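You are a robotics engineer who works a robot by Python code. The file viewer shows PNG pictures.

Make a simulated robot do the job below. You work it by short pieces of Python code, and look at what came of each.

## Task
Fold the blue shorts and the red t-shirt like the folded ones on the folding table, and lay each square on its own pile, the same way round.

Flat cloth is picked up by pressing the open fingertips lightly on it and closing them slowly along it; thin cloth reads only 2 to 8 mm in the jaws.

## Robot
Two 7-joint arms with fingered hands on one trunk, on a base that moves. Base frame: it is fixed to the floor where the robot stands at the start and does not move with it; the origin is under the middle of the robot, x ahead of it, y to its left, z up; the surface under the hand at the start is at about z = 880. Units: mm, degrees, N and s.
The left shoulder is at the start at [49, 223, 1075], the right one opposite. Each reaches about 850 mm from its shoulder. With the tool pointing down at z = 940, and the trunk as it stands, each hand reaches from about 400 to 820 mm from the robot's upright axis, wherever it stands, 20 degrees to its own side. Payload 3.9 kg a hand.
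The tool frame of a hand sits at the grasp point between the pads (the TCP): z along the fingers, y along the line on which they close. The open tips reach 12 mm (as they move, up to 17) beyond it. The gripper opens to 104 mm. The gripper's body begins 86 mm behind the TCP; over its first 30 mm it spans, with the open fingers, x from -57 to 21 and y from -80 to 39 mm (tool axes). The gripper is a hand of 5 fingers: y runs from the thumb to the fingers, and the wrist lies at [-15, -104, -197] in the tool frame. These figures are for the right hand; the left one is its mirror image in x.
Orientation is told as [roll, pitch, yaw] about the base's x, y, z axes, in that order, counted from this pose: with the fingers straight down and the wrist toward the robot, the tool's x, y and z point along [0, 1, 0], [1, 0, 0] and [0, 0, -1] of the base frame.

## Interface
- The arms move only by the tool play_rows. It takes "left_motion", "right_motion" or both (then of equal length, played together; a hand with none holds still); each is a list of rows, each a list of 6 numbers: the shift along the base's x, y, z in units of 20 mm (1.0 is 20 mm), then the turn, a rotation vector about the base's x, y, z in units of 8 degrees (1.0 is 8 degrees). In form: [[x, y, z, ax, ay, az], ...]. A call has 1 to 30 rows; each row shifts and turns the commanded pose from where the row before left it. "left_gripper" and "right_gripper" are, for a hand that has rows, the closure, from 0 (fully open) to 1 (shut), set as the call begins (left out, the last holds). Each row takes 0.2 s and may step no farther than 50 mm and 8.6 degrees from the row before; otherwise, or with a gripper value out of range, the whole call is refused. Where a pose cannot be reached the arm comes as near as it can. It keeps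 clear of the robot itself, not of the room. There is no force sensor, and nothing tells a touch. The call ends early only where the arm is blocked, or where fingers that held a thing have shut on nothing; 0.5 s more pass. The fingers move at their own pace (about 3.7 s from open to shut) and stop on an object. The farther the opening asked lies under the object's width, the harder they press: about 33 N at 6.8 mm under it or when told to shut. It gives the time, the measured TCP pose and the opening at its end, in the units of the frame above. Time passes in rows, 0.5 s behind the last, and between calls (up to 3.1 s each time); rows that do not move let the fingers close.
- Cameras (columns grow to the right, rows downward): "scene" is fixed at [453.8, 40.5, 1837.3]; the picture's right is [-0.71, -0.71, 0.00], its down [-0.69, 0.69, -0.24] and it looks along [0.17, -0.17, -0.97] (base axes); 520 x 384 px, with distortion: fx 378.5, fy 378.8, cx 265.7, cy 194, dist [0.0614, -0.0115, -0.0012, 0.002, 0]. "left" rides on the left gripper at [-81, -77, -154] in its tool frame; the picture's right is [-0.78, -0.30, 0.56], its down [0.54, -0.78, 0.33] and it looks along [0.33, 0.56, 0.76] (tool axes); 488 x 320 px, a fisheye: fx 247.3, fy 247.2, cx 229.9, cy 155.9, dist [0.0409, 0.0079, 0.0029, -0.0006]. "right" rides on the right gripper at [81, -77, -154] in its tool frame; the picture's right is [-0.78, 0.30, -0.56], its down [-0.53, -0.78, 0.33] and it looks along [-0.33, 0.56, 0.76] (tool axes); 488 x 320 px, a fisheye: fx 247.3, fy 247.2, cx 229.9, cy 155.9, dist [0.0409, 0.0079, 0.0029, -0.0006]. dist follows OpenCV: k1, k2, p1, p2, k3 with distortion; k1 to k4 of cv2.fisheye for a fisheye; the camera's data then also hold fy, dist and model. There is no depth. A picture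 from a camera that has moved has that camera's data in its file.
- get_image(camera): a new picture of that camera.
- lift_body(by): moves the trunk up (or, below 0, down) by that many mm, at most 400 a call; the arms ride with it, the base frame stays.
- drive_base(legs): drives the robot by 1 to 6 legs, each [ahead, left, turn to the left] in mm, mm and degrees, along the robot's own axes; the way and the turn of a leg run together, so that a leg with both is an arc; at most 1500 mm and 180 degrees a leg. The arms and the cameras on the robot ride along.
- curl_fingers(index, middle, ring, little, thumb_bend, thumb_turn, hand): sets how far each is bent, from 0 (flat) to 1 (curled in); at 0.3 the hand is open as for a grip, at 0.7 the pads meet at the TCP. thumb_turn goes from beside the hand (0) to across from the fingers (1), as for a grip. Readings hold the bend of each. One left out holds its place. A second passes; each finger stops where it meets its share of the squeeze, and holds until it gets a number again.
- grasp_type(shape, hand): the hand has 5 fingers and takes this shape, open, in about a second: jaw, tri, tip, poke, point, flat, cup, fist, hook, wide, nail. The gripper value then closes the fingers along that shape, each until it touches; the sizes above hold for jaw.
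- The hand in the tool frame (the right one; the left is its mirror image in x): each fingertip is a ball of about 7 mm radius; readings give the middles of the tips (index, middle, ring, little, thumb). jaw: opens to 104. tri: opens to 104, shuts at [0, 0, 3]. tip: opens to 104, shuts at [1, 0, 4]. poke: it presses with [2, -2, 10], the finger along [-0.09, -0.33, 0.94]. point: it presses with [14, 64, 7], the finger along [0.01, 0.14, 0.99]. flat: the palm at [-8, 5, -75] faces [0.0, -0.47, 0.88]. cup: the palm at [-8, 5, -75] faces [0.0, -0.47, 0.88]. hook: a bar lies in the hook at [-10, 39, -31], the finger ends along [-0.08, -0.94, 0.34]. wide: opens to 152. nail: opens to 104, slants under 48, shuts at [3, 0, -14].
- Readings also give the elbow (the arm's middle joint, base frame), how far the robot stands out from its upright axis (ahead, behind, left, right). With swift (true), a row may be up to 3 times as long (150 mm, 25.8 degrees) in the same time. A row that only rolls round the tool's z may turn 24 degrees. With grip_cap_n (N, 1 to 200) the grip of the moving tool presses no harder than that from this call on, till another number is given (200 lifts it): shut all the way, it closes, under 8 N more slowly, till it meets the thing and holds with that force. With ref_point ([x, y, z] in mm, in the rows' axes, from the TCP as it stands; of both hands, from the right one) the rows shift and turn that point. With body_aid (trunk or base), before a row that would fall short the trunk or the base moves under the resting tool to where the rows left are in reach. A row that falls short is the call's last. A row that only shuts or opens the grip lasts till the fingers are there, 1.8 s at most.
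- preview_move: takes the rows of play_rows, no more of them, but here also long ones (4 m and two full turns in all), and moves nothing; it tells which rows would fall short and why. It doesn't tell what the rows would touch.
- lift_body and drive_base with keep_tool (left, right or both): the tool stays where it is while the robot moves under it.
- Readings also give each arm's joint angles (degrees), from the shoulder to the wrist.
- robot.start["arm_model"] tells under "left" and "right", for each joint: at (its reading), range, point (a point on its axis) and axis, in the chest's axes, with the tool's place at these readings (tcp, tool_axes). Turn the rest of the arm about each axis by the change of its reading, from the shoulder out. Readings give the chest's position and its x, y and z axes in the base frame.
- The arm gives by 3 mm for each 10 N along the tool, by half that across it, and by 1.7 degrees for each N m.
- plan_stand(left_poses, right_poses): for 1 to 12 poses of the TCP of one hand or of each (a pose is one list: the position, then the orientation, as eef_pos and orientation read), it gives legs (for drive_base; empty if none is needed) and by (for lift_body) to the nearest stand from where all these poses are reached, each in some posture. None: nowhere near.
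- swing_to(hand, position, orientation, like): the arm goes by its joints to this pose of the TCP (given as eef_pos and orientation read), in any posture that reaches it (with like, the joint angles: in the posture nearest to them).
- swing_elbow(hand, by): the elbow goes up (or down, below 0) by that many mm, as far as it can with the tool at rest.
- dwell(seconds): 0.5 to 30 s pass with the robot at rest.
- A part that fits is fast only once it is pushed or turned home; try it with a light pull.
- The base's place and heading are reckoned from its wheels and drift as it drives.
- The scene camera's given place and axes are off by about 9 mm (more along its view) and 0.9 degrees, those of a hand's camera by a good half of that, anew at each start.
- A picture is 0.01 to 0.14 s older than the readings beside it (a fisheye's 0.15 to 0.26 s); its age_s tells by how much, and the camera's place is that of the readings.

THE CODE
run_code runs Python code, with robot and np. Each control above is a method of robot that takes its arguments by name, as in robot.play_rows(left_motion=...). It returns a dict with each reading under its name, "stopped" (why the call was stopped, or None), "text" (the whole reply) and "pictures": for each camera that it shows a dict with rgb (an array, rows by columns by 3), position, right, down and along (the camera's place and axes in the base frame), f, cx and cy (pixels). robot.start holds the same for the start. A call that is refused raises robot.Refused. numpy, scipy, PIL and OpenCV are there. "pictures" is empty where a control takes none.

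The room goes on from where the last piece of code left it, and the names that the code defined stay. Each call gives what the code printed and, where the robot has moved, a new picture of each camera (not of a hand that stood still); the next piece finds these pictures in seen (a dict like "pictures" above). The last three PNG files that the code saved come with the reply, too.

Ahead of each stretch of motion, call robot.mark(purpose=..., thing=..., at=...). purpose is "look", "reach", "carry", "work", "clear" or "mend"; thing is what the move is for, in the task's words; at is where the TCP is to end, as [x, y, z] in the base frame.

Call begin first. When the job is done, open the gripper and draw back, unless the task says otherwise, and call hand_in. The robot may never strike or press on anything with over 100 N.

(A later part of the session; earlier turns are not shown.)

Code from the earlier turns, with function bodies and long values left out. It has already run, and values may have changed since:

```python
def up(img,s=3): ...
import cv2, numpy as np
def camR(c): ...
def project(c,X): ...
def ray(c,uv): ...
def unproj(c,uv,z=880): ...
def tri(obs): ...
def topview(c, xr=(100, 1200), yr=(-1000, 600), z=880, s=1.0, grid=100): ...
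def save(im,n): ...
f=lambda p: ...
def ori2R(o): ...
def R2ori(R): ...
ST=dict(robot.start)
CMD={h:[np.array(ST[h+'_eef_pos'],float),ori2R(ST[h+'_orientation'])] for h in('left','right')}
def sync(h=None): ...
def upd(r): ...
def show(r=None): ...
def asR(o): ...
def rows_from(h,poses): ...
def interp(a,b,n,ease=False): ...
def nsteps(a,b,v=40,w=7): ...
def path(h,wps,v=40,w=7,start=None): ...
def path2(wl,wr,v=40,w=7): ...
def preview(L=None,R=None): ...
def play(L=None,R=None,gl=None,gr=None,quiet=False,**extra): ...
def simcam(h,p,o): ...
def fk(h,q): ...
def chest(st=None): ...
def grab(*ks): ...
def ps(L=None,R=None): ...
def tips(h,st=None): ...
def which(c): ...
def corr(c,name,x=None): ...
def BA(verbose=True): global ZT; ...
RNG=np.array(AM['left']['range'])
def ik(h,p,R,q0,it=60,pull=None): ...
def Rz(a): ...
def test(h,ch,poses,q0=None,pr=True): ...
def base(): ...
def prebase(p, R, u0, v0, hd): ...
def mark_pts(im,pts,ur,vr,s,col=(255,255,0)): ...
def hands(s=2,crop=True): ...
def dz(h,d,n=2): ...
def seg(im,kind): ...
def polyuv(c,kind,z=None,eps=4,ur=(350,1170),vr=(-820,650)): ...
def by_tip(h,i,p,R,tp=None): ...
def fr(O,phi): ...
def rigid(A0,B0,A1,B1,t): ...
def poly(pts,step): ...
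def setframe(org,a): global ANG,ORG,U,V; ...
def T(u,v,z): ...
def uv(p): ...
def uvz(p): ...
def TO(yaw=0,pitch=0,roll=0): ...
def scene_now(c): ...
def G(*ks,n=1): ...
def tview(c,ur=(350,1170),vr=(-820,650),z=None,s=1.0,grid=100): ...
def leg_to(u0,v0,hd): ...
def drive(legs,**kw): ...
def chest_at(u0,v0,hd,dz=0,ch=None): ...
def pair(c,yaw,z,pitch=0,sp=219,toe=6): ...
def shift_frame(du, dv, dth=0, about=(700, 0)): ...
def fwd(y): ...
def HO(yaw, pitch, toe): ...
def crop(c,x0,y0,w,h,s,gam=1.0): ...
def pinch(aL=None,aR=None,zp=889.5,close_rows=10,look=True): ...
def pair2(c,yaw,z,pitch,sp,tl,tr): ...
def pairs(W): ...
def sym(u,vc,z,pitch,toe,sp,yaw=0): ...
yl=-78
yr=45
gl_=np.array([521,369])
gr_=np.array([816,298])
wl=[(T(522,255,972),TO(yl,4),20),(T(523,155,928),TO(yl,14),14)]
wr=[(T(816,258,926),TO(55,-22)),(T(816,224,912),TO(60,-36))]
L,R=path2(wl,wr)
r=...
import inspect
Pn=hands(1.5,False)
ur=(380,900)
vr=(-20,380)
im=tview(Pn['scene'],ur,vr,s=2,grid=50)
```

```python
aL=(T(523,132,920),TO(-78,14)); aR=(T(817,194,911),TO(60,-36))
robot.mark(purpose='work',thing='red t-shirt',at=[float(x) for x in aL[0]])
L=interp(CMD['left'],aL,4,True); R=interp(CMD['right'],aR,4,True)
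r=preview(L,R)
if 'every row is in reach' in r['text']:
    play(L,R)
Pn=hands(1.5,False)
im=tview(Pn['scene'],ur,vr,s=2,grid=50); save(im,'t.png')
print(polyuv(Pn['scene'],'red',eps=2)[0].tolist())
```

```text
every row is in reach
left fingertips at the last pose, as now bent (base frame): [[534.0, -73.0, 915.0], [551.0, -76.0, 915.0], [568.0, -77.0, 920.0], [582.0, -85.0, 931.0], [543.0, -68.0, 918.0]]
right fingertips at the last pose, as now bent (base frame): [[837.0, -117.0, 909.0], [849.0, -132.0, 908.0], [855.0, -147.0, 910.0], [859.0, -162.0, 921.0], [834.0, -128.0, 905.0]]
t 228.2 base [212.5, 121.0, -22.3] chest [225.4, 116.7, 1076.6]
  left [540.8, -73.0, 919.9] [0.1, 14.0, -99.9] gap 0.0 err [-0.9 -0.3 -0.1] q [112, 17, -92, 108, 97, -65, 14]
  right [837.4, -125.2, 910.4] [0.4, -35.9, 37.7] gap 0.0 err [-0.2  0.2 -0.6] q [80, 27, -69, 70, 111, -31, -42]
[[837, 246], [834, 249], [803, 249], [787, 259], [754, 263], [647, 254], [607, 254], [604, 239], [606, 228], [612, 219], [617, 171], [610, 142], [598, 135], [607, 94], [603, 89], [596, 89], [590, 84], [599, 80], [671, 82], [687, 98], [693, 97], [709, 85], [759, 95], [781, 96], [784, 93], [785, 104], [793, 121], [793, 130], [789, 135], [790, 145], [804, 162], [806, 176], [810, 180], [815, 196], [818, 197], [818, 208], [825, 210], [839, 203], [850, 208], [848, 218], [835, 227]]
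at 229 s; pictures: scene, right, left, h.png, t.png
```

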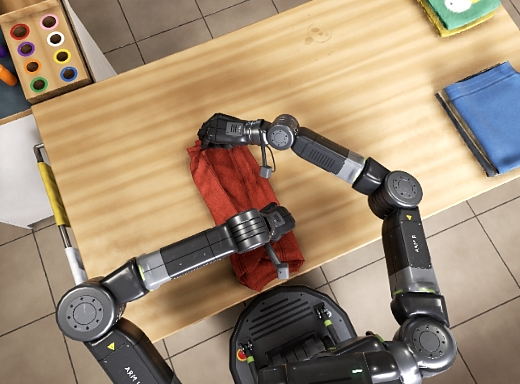

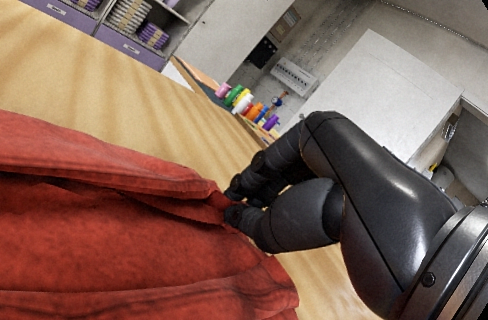

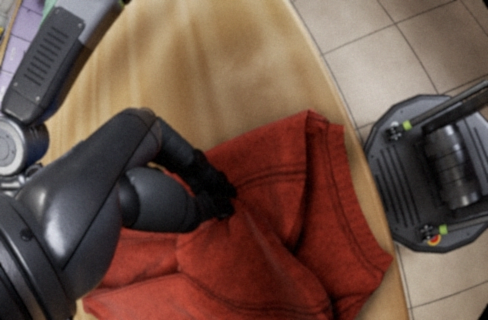

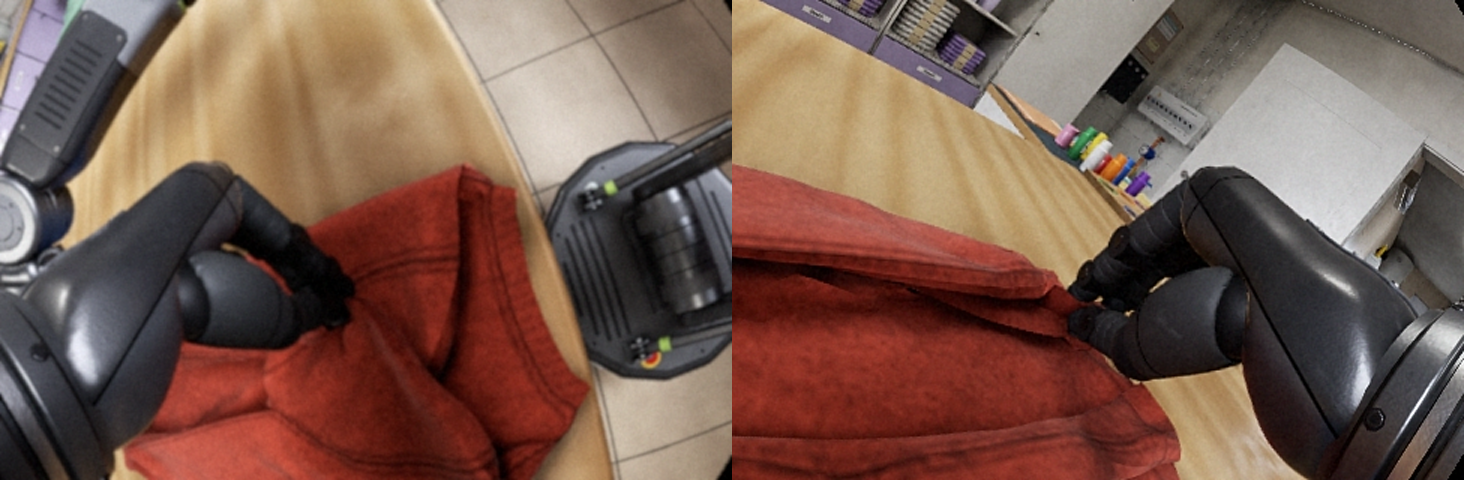

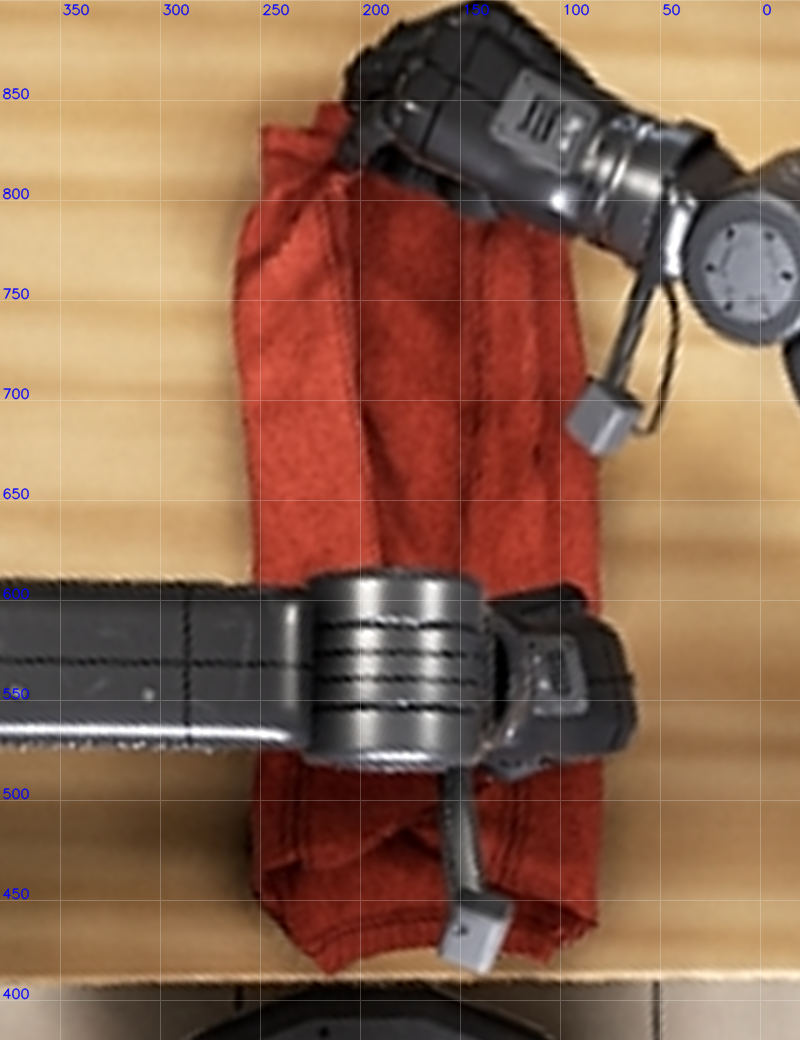

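```python
robot.mark(purpose='clear',thing='red t-shirt',at=[float(x) for x in T(600,250,1010)])
L=dz('left',3,6); R=dz('right',3,6)
play(L,R,gl=0.62,gr=0.7)
Pn=hands(1.5,False)
```

```text
t 231.2 base [212.5, 121.0, -22.3] chest [225.5, 116.8, 1076.6]
  left [541.6, -72.7, 923.3] [0.1, 13.9, -99.9] gap 40.3 err [-0.1  0.   0.3] q [112, 17, -92, 108, 98, -66, 14]
  right [837.1, -125.6, 913.4] [0.4, -35.9, 37.7] gap 30.4 err [-0.5 -0.2 -0.6] q [80, 27, -69, 71, 111, -31, -42]
at 231 s; pictures: scene, right, left, h.png
```

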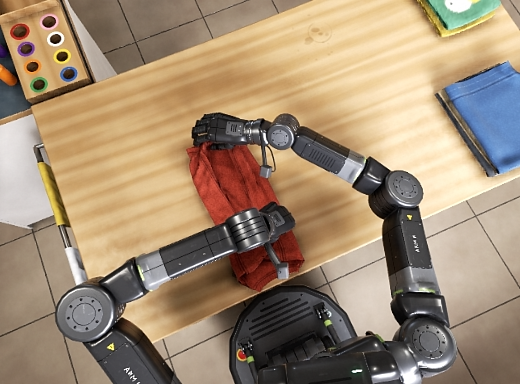

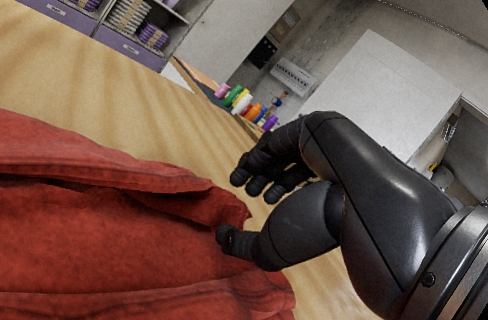

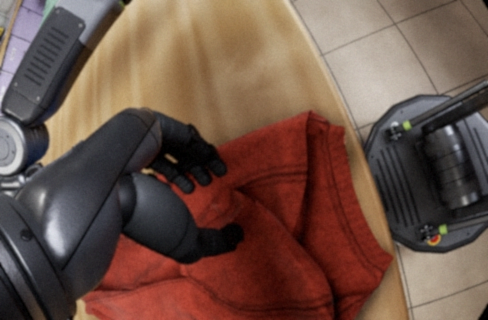

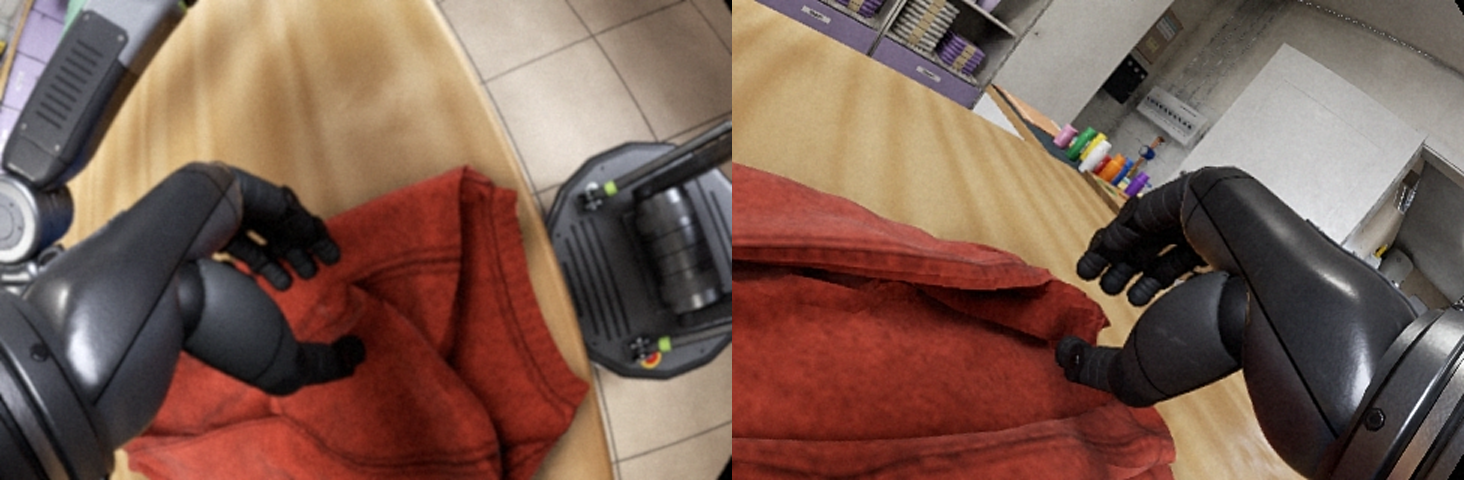

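```python
L,R=path2([(T(526,134,962),TO(-74,10),20),(T(640,255,1000),TO(-45,0),35)],[(T(812,170,945),TO(56,-32),20),(T(790,80,985),TO(38,-18),35)])
r=preview(L,R)
if 'every row is in reach' in r['text']:
    play(L,R,gr=0.62)
Pn=hands(1.5,False)
im=tview(Pn['scene'],ur,vr,s=2,grid=50); save(im,'t.png')
save(np.hstack([tview(Pn[h],ur,vr,z=890,s=1.8,grid=50) for h in('left','right')]),'t2.png')
```

```text
every row is in reach
left fingertips at the last pose, as now bent (base frame): [[701.0, -29.0, 996.0], [716.0, -23.0, 996.0], [732.0, -16.0, 1000.0], [747.0, -12.0, 1012.0], [685.0, 24.0, 997.0]]
right fingertips at the last pose, as now bent (base frame): [[790.0, -209.0, 988.0], [795.0, -225.0, 988.0], [799.0, -242.0, 992.0], [801.0, -256.0, 1004.0], [750.0, -226.0, 974.0]]
t 233.3 base [212.5, 121.0, -22.3] chest [225.0, 117.3, 1077.5]
  left [695.9, -2.2, 999.5] [-0.2, 0.1, -67.1] gap 40.3 err [-0.4  0.3 -0.5] q [116, 41, -90, 108, 92, -63, 26]
  right [770.0, -221.3, 984.2] [0.0, -18.2, 15.9] gap 38.0 err [ 0.2 -0.4 -0.8] q [106, 42, -90, 88, 84, -41, 14]
at 233 s; pictures: scene, right, left, h.png, t.png, t2.png
```

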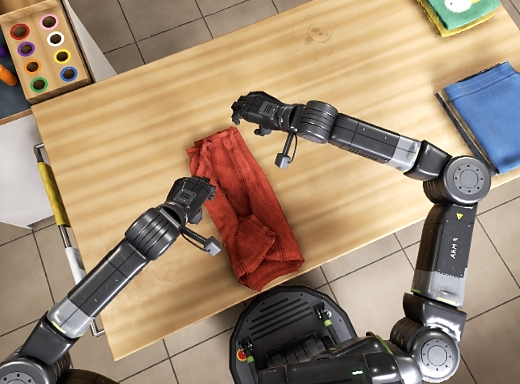

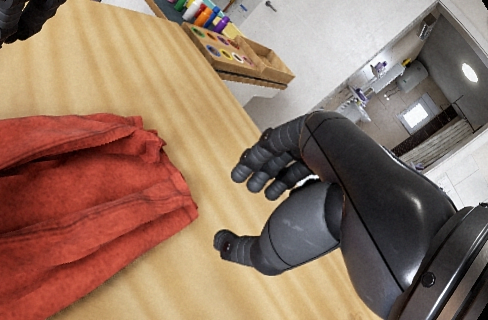

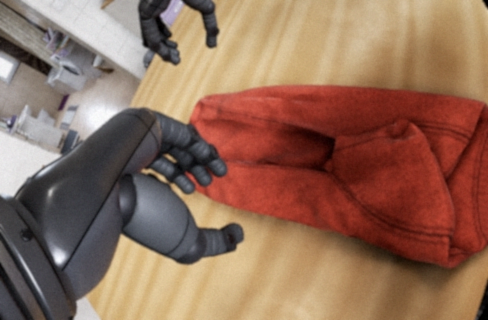

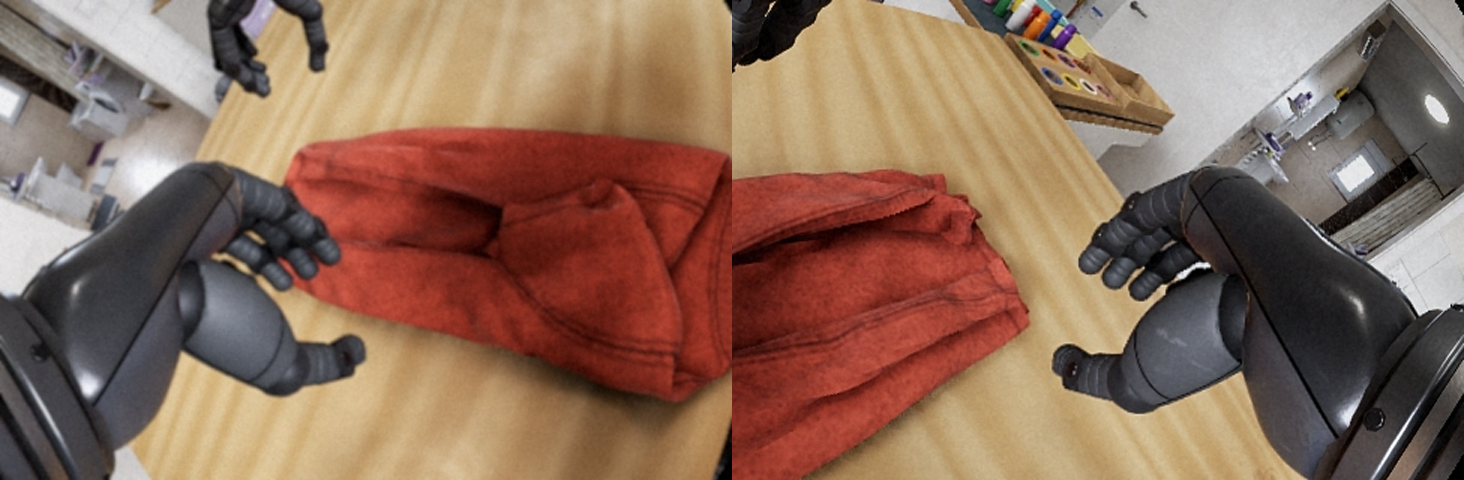

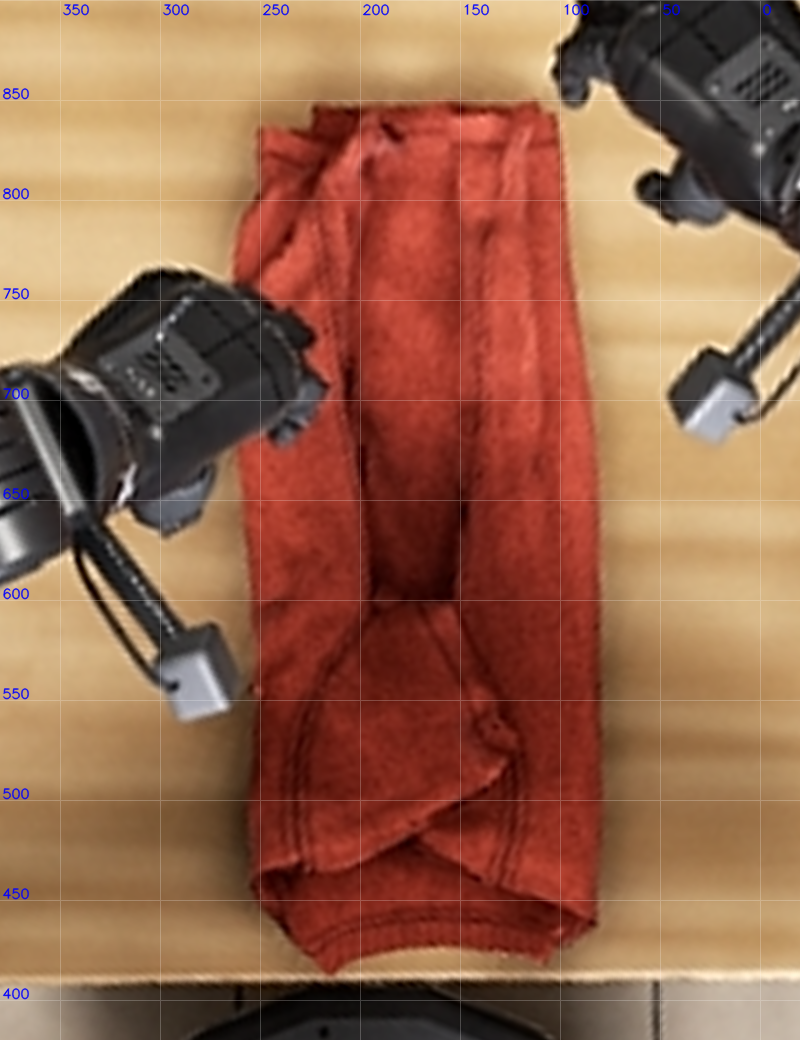

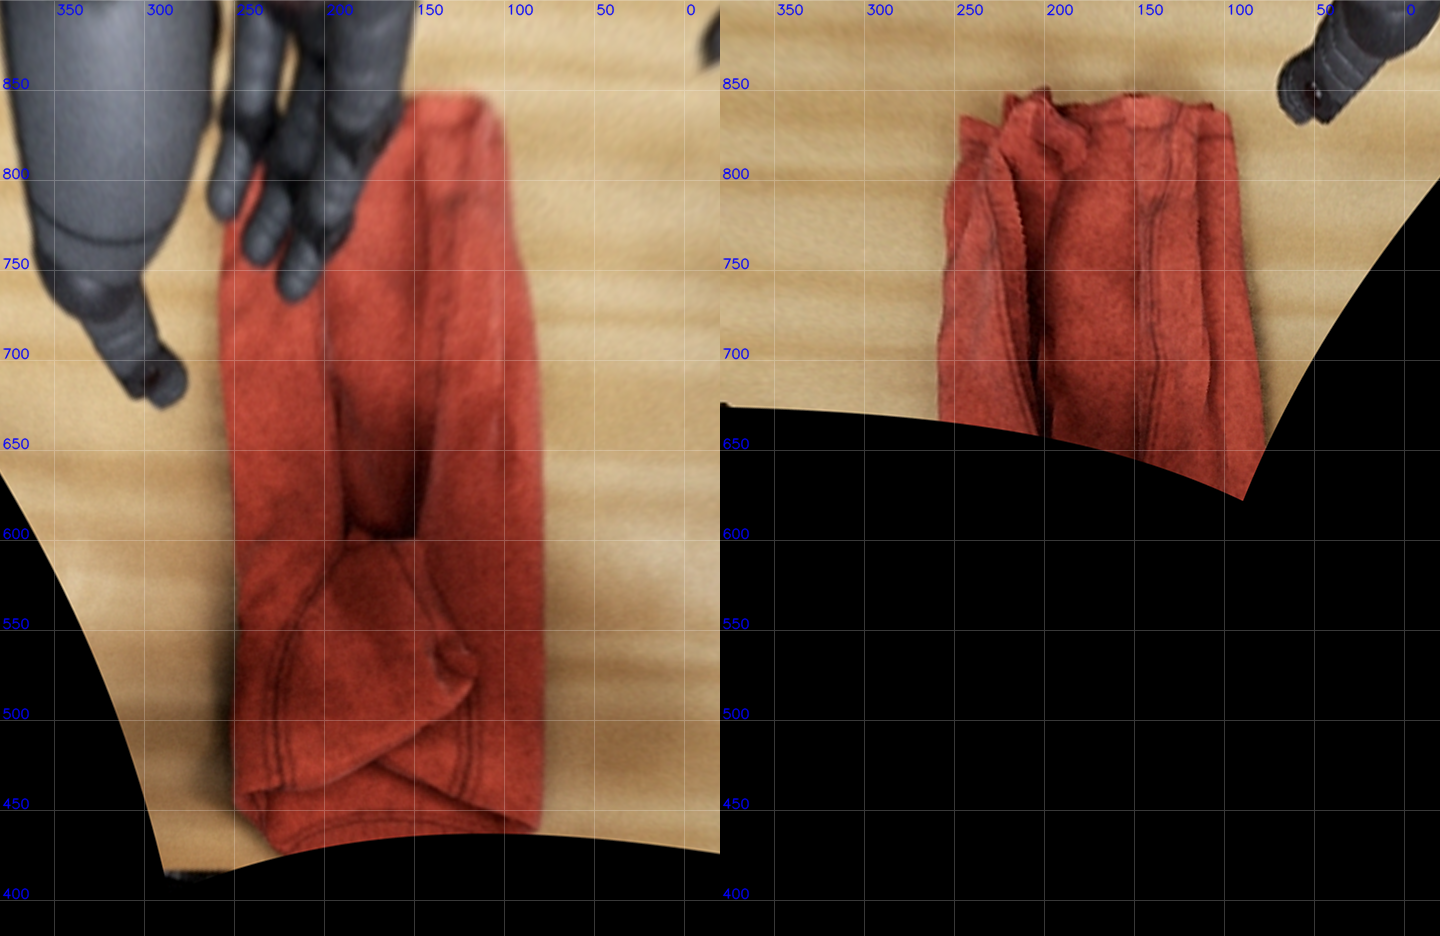

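```python
Pn=G(n=4)
save(crop(Pn['right'],0,90,220,170,6,0.8),'a.png')
save(tview(Pn['scene'],(700,880),(70,290),z=888,s=5,grid=50),'b.png')
save(crop(Pn['left'],180,70,308,220,4,0.8),'c.png')
```

```text
at 233 s; pictures: a.png, b.png, c.png
```

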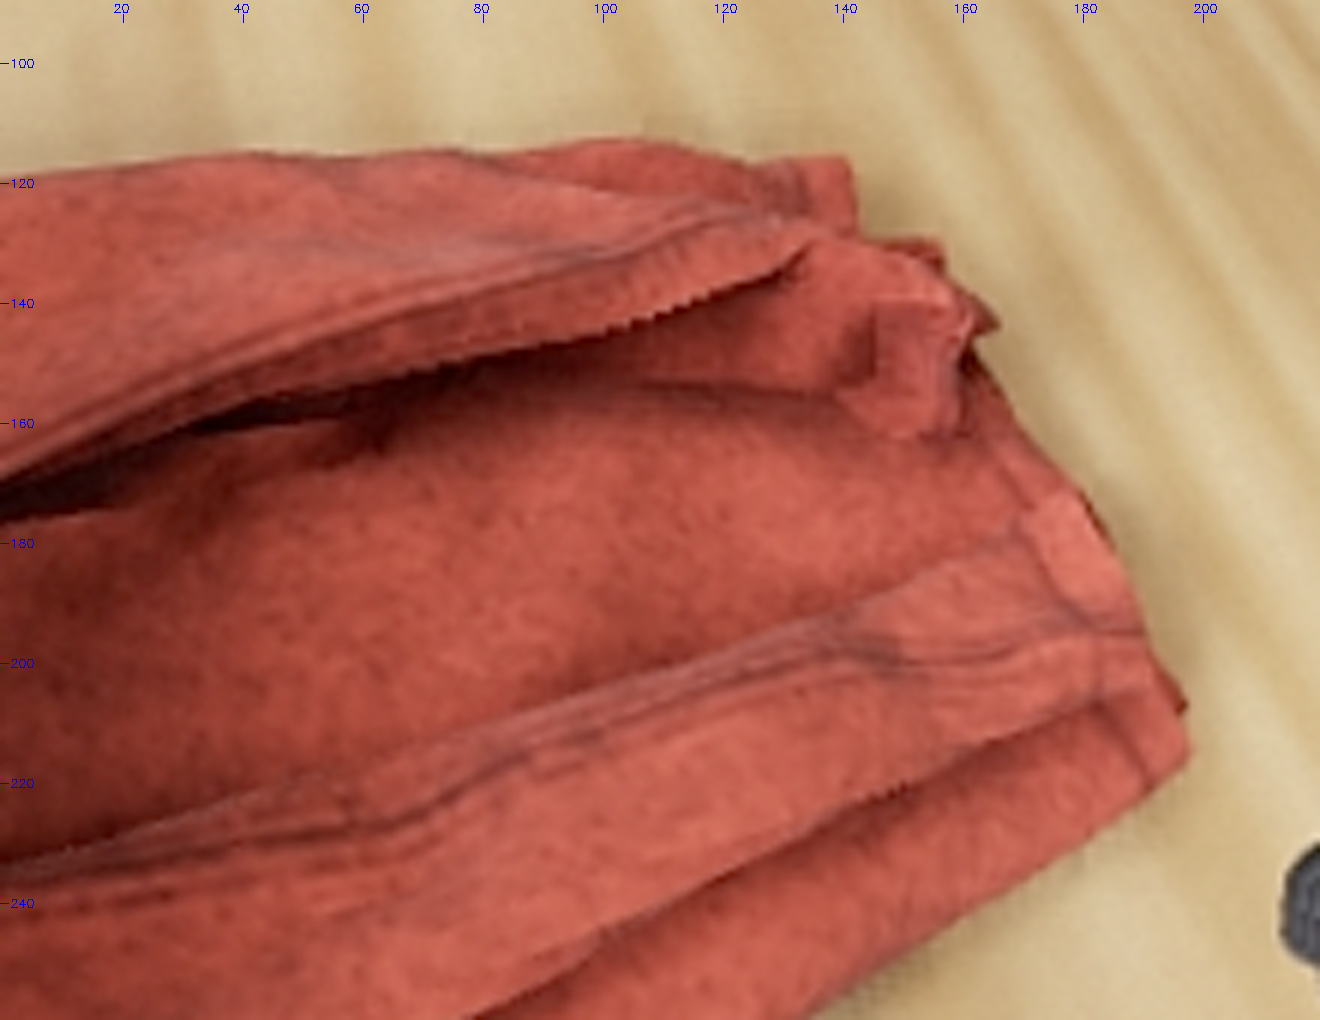

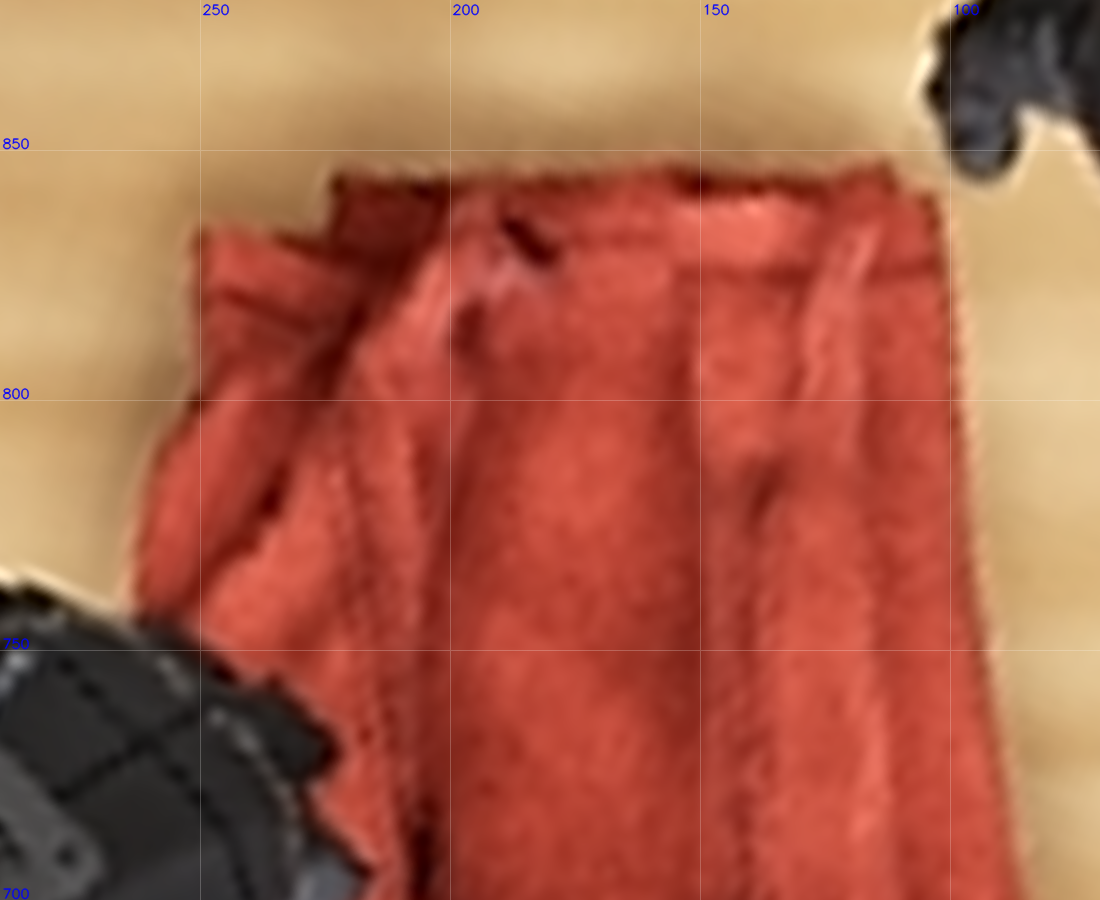

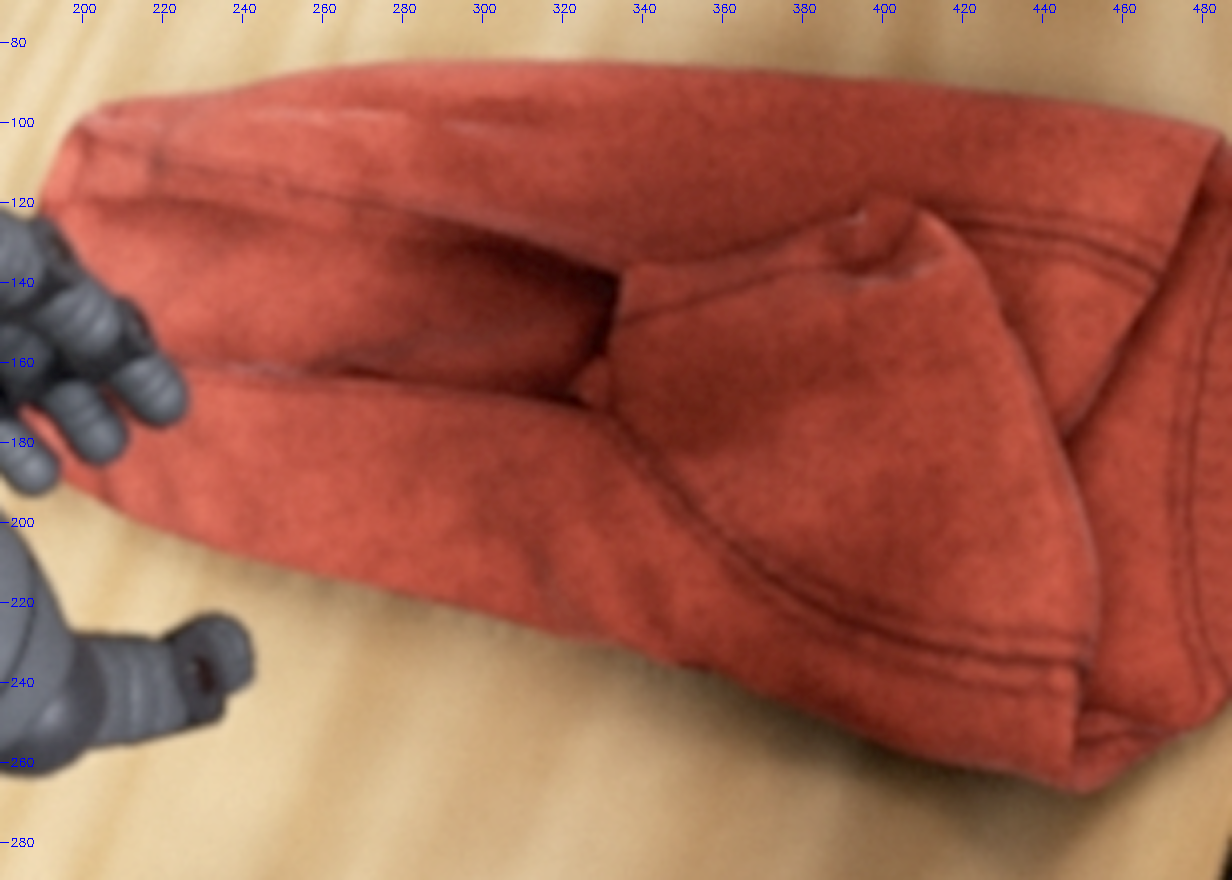

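```python
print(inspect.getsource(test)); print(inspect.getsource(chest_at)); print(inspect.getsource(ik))
def P6(a): return list(a[0])+list(R2ori(a[1])) if 'R2ori' in globals() else None
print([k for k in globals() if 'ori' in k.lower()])
```

```text
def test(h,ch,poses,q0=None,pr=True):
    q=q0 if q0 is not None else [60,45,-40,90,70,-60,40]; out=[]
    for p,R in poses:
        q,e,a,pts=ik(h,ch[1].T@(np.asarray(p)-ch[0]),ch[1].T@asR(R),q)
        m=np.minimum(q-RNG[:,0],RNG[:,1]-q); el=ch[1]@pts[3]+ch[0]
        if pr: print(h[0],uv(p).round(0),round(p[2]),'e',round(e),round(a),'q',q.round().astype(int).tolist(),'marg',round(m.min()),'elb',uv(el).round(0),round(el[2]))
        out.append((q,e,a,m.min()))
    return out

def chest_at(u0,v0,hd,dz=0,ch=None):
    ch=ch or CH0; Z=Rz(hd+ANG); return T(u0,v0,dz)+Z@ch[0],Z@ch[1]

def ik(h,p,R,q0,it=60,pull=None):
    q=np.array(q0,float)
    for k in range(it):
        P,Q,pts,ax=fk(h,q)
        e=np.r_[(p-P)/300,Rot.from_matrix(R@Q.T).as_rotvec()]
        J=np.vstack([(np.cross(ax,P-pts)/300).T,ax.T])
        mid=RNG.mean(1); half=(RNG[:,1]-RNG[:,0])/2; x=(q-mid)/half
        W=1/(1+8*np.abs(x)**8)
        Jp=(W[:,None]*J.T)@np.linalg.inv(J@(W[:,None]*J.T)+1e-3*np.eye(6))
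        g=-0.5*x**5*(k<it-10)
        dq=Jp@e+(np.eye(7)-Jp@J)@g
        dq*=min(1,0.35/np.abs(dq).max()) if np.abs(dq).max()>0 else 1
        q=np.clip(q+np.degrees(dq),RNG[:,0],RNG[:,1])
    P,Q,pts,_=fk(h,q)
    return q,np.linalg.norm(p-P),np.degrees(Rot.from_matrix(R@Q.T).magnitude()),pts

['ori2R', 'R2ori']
at 233 s; pictures: none, as the robot has not moved
```

```python
def foldW(p0=-12,p1=-20,toe=35,sp=104,uend=452):
    # u, vc, z, pitch
    return [(832,174,905,p0),(832,174,889.5,p0),(800,173,960,p0),(730,171,1030,p0),(640,170,1055,(p0+p1)/2),(550,169,1020,p1),(485,168,960,p1),(uend,168,918,p1)]
for u0 in (145,90,70,50):
    print('u0',u0)
    ch=chest_at(u0,175,0)
    W=foldW()
    PL=[sym(w[0],w[1],w[2],w[3],35,104)[0] for w in W]
    test('left',ch,PL,q0=ST['left_joint angles'])
print(RNG)
```

```text
u0 145
l [832. 226.] 905 e 0 0 q [85, 23, -67, 71, 65, -55, 10] marg 46 elb [496. 511.] 1014
l [832. 226.] 890 e 0 0 q [82, 22, -64, 71, 62, -55, 9] marg 45 elb [494. 508.] 997
l [800. 225.] 960 e 0 0 q [90, 26, -66, 80, 66, -61, 17] marg 49 elb [493. 529.] 1039
l [730. 223.] 1030 e 0 0 q [101, 33, -72, 95, 72, -66, 29] marg 49 elb [477. 563.] 1097
l [640. 222.] 1055 e 0 0 q [107, 41, -73, 117, 70, -68, 46] marg 27 elb [448. 601.] 1121
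l [550. 221.] 1020 e 0 0 q [107, 47, -75, 139, 60, -70, 65] marg 5 elb [427. 626.] 1115
l [485. 220.] 960 e 71 10 q [102, 47, -83, 144, 46, -76, 78] marg 0 elb [429. 627.] 1095
l [452. 220.] 918 e 126 18 q [93, 48, -88, 144, 31, -83, 82] marg 0 elb [427. 629.] 1054
u0 90
l [832. 226.] 905 e 0 0 q [88, 13, -64, 49, 70, -52, -5] marg 36 elb [458. 458.] 1026
l [832. 226.] 890 e 0 0 q [85, 13, -61, 49, 68, -52, -6] marg 36 elb [456. 456.] 1014
l [800. 225.] 960 e 0 0 q [91, 18, -63, 62, 68, -59, 4] marg 41 elb [454. 486.] 1044
l [730. 223.] 1030 e 0 0 q [99, 27, -69, 81, 72, -65, 19] marg 50 elb [439. 532.] 1089
l [640. 222.] 1055 e 0 0 q [104, 37, -71, 105, 70, -66, 36] marg 39 elb [409. 583.] 1108
l [550. 221.] 1020 e 0 0 q [101, 45, -73, 129, 59, -67, 55] marg 15 elb [382. 619.] 1095
l [485. 220.] 960 e 0 0 q [95, 47, -78, 144, 46, -71, 68] marg 0 elb [375. 627.] 1068
l [452. 220.] 918 e 48 7 q [86, 47, -81, 144, 34, -76, 71] marg 0 elb [371. 627.] 1030
u0 70
l [832. 226.] 905 e 0 0 q [90, 8, -62, 37, 73, -51, -13] marg 31 elb [443. 429.] 1037
l [832. 226.] 890 e 0 0 q [88, 8, -60, 37, 71, -50, -14] marg 31 elb [442. 428.] 1026
l [800. 225.] 960 e 0 0 q [92, 15, -62, 53, 70, -58, -1] marg 38 elb [439. 466.] 1049
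l [730. 223.] 1030 e 0 0 q [99, 24, -67, 75, 72, -65, 15] marg 47 elb [424. 518.] 1087
l [640. 222.] 1055 e 0 0 q [102, 35, -70, 100, 70, -66, 33] marg 44 elb [395. 574.] 1103
l [550. 221.] 1020 e 0 0 q [100, 44, -72, 125, 60, -66, 51] marg 19 elb [366. 615.] 1088
l [485. 220.] 960 e 0 0 q [93, 47, -76, 140, 46, -70, 64] marg 4 elb [356. 626.] 1059
l [452. 220.] 918 e 21 3 q [84, 47, -78, 144, 35, -73, 68] marg 0 elb [350. 627.] 1023
u0 50
l [832. 226.] 905 e 0 0 q [94, -1, -58, 15, 79, -49, -28] marg 13 elb [426. 376.] 1064
l [832. 226.] 890 e 0 0 q [93, -1, -56, 15, 77, -48, -29] marg 13 elb [425. 375.] 1056
l [800. 225.] 960 e 0 0 q [93, 10, -61, 43, 72, -57, -8] marg 33 elb [424. 441.] 1058
l [730. 223.] 1030 e 0 0 q [99, 21, -66, 68, 73, -64, 10] marg 44 elb [410. 502.] 1087
l [640. 222.] 1055 e 0 0 q [102, 33, -69, 96, 71, -65, 30] marg 48 elb [381. 565.] 1100
l [550. 221.] 1020 e 0 0 q [98, 43, -71, 121, 60, -65, 48] marg 23 elb [351. 609.] 1082
l [485. 220.] 960 e 0 0 q [91, 47, -75, 136, 47, -68, 60] marg 8 elb [337. 624.] 1052
l [452. 220.] 918 e 0 0 q [83, 47, -76, 143, 36, -71, 64] marg 1 elb [329. 626.] 1017
[[ -66.  170.]
 [ -23.  147.]
 [-147.  147.]
 [   2.  144.]
 [-164.  164.]
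 [-115.  115.]
 [-172.  172.]]
at 233 s; pictures: none, as the robot has not moved
```

```python
print(uv(np.zeros(2)), ST['left_fingertips'], ST['right_fingertips'])
print({k:ST[k] for k in ST if 'stand' in k or 'out' in k})
aL,aR=sym(0,168,918,-35,35,104)
for ue in (452,380):
    aL,aR=sym(ue,168,918,-35,35,104)
    print(ue,ps([list(aL[0])+list(R2ori(aL[1]))],[list(aR[0])+list(R2ori(aR[1]))]))
aL=(T(829,226,889.5),TO(-35,1)); aR=(T(832,123,889.5),TO(35,1))
im=tview(Pn['scene'],(700,900),(50,300),z=888,s=4,grid=50)
for h,a in(('left',aL),('right',aR)):
    tp=a[0]+np.array(ST[h+'_fingertips'])@a[1].T
    print(h,[uvz(p).round(0).tolist() for p in tp]); mark_pts(im,tp,(700,900),(50,300),4)
save(im,'b.png')
preview(interp(CMD['left'],(aL[0]+[0,0,16],aL[1]),10)+[aL],interp(CMD['right'],(aR[0]+[0,0,16],aR[1]),10)+[aR])
```

```text
[-6.53395407 -3.52412523] [[-6.1, 27.0, 3.4], [11.2, 27.0, 3.1], [28.3, 26.6, -0.3], [43.3, 28.9, -12.4], [0.0, -28.2, 2.7]] [[5.4, 25.7, 3.3], [-11.7, 27.0, 3.8], [-27.7, 27.3, -0.1], [-43.7, 28.7, -12.1], [-0.3, -28.2, 3.1]]
{'stands out': [700.0, 420.0, 480.0, 490.0], "right joints allow a turn about the tool's z of": [160.0, -90.0], "left joints allow a turn about the tool's z of": [160.0, -180.0]}
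452 ([[-75.0, 0.0, 0.0]], 100.0)
380 ([[-150.0, 0.0, 0.0]], 100.0)
left [[848.0, 206.0, 886.0], [857.0, 220.0, 886.0], [867.0, 234.0, 889.0], [878.0, 245.0, 901.0], [806.0, 242.0, 887.0]]
right [[850.0, 142.0, 886.0], [861.0, 129.0, 885.0], [870.0, 116.0, 889.0], [881.0, 104.0, 901.0], [809.0, 107.0, 887.0]]
every row is in reach
left fingertips at the last pose, as now bent (base frame): [[869.0, -126.0, 885.0], [884.0, -117.0, 885.0], [898.0, -108.0, 889.0], [912.0, -101.0, 901.0], [844.0, -77.0, 887.0]]
right fingertips at the last pose, as now bent (base frame): [[849.0, -185.0, 884.0], [854.0, -201.0, 884.0], [858.0, -218.0, 888.0], [863.0, -232.0, 900.0], [798.0, -203.0, 886.0]]
at 233 s; pictures: scene, b.png
```

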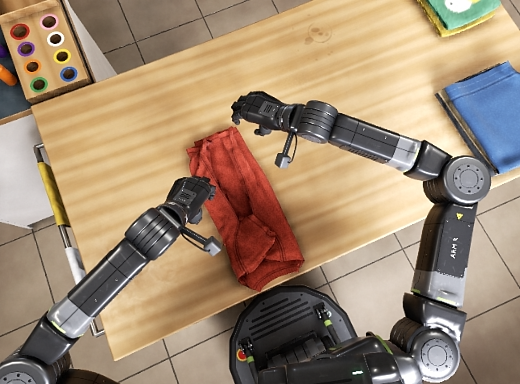

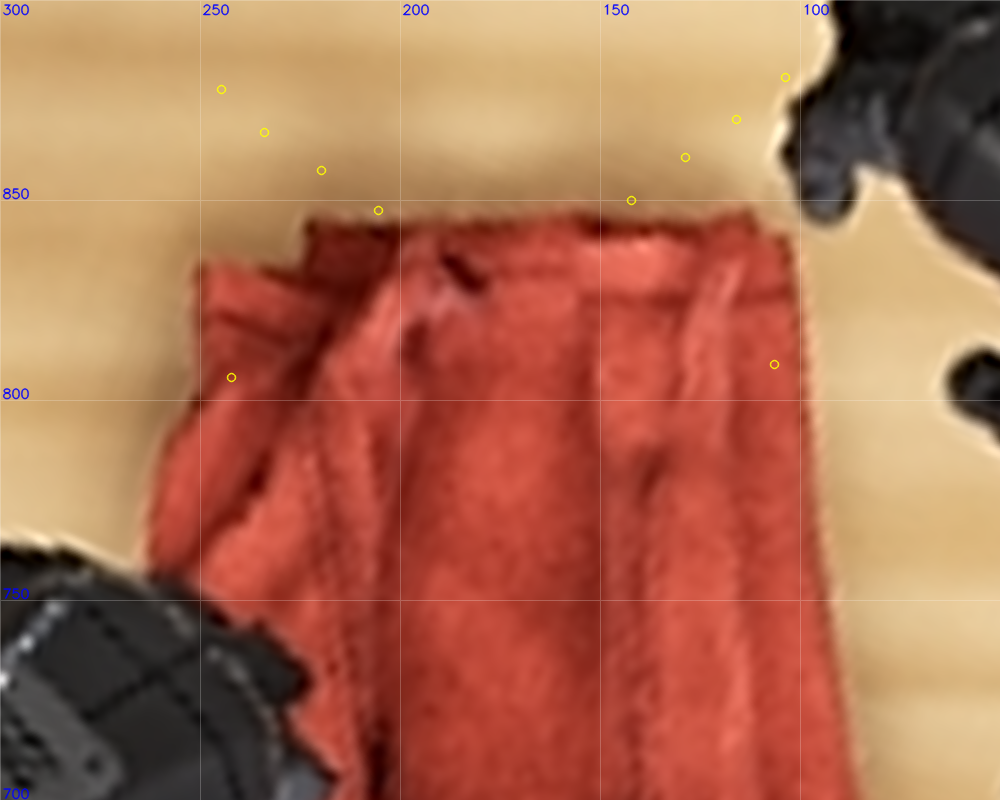

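```python
aL=(T(829,225,0),TO(-35,1)); aR=(T(832,124,0),TO(35,1))
robot.mark(purpose='reach',thing='red t-shirt',at=[float(x) for x in T(829,225,890)])
# flowing approach from above
wl=[(T(815,228,935),TO(-36,1),35)]; wr=[(T(826,118,935),TO(35,-1),35)]
L,R=path2(wl,wr)
L+=interp(L[-1],(T(829,225,906),aL[1]),2); R+=interp(R[-1],(T(832,124,906),aR[1]),2)
L+=interp(L[-1],(T(829,225,890),aL[1]),3); R+=interp(R[-1],(T(832,124,890),aR[1]),3)
r=preview(L,R)
if 'every row is in reach' in r['text']:
    play(L,R)
Pn=hands()
im=tview(Pn['scene'],ur,vr,s=2,grid=50); save(im,'t.png')
```

```text
every row is in reach
left fingertips at the last pose, as now bent (base frame): [[870.0, -127.0, 886.0], [884.0, -117.0, 886.0], [898.0, -108.0, 890.0], [912.0, -102.0, 902.0], [845.0, -77.0, 888.0]]
right fingertips at the last pose, as now bent (base frame): [[849.0, -184.0, 885.0], [854.0, -200.0, 885.0], [858.0, -217.0, 889.0], [863.0, -231.0, 901.0], [798.0, -202.0, 887.0]]
t 235.8 base [212.5, 121.0, -22.3] chest [225.0, 117.5, 1076.8]
  left [859.5, -100.6, 892.9] [0.0, 0.9, -57.1] gap 40.3 err [-0.8  0.5  2.9] q [102, 16, -94, 59, 89, -54, 9]
  right [824.9, -195.2, 893.5] [-0.2, 0.9, 12.8] gap 38.8 err [-0.3  0.7  3.5] q [102, 19, -93, 60, 90, -54, 6]
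at 236 s; pictures: scene, right, left, h.png, t.png
```

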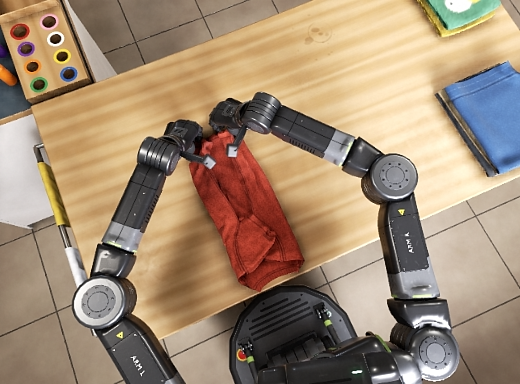

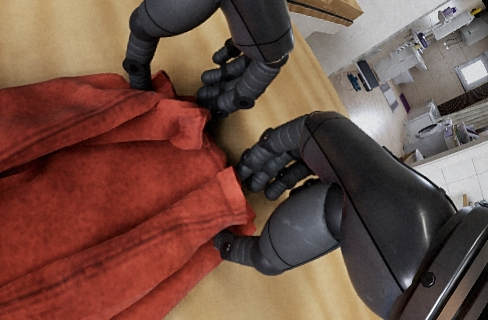

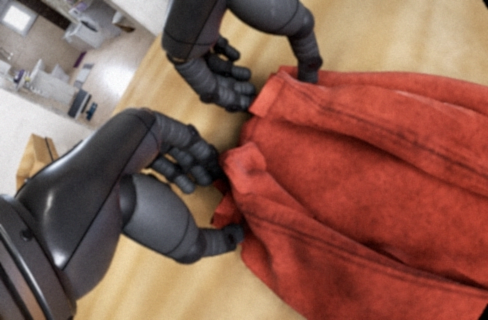

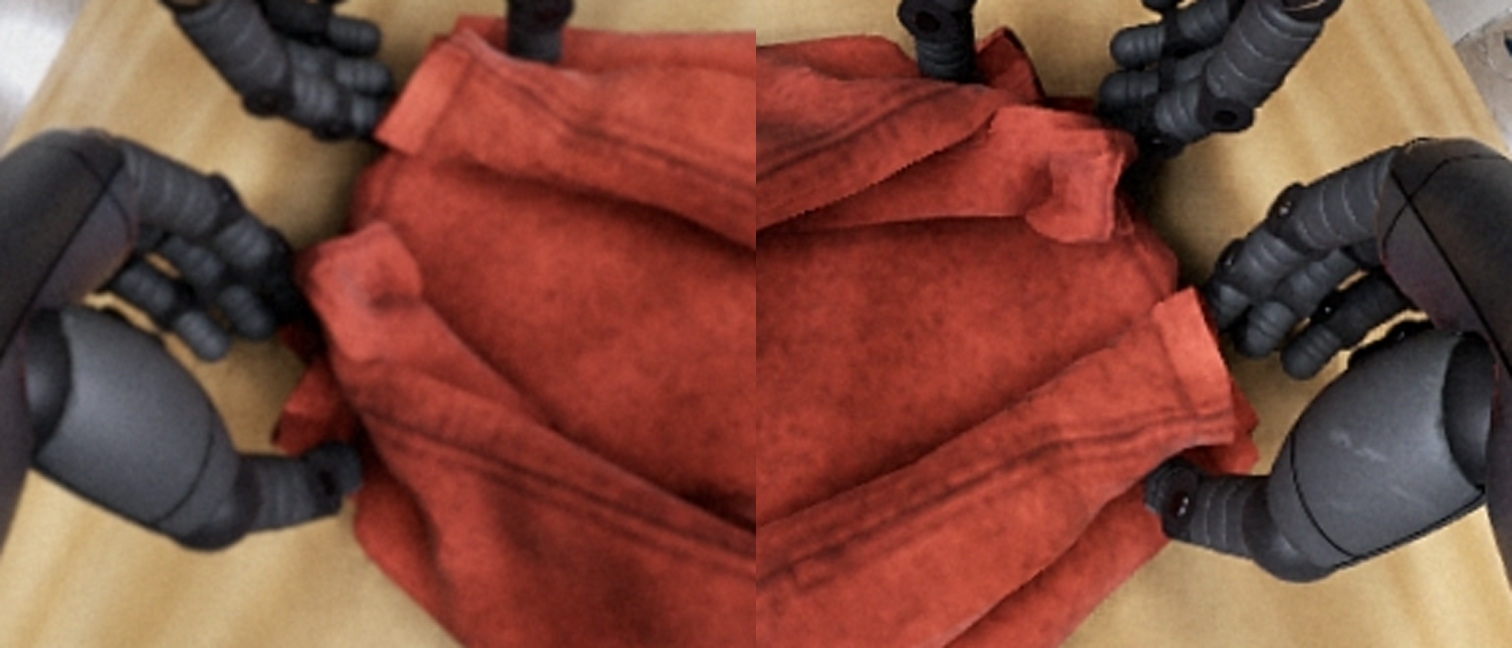

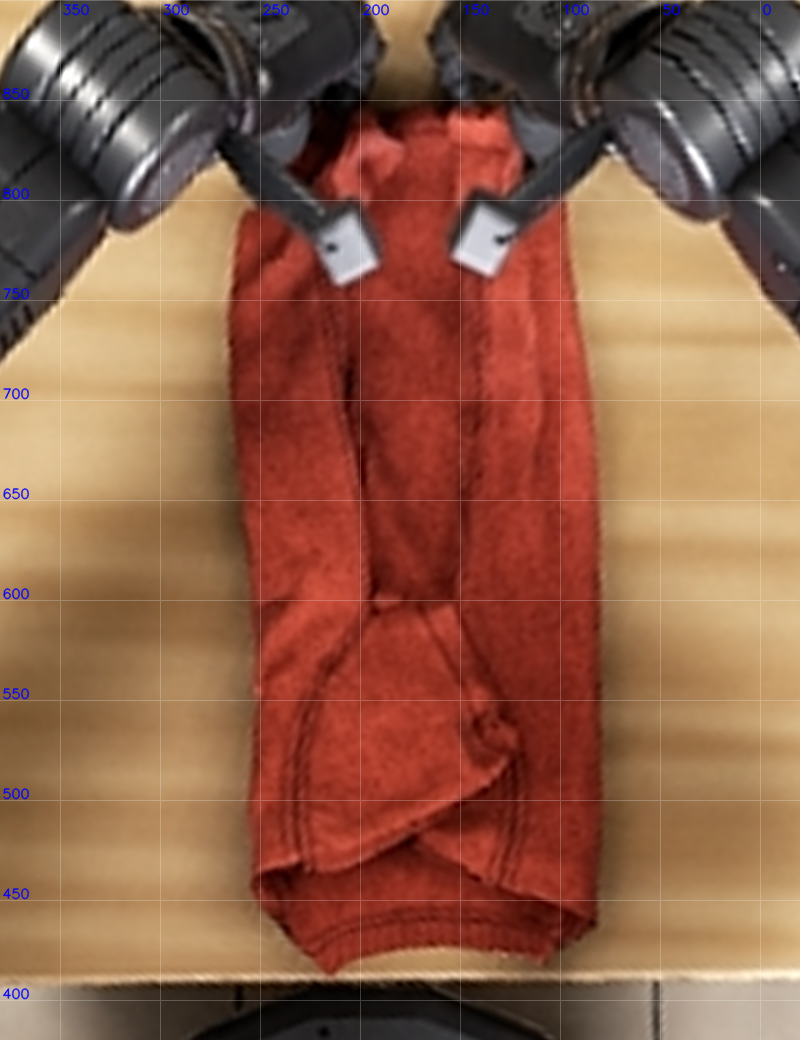

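```python
play(dz('left',0.5,9),dz('right',0.5,9),gl=1,gr=1)
Q=hands(); import shutil; shutil.copy('h.png','h0.png')
robot.mark(purpose='work',thing='red t-shirt',at=[float(x) for x in T(452,220,918)])
W=poly([(830.5,174.5,890.5,1),(826,174.3,915,0),(805,174,955,-3)],16)
L=[sym(w[0],w[1],w[2],w[3],35,101)[0] for w in W]; R=[sym(w[0],w[1],w[2],w[3],35,101)[1] for w in W]
play(L,R)
Pn=hands(1.5,False)
```

```text
t 239.5 base [212.5, 121.0, -22.3] chest [225.0, 117.6, 1076.4]
  left [859.6, -100.6, 893.2] [0.0, 0.9, -57.1] gap 0.0 err [-0.7  0.5  2.7] q [102, 16, -94, 59, 89, -54, 9]
  right [825.3, -195.0, 893.5] [-0.1, 0.8, 12.9] gap 0.0 err [0.1 0.9 3. ] q [102, 19, -94, 60, 91, -54, 6]
t 241.0 base [212.5, 121.0, -22.3] chest [226.0, 117.0, 1076.9]
  left [837.9, -91.9, 955.7] [0.2, -2.8, -57.0] gap 0.0 err [0.  0.7 0.7] q [108, 22, -94, 71, 88, -55, 17]
  right [800.5, -185.7, 955.2] [0.2, -3.0, 12.8] gap 0.0 err [0.5 0.5 0.2] q [108, 26, -92, 72, 89, -55, 14]
at 241 s; pictures: scene, right, left, h0.png, h.png
```

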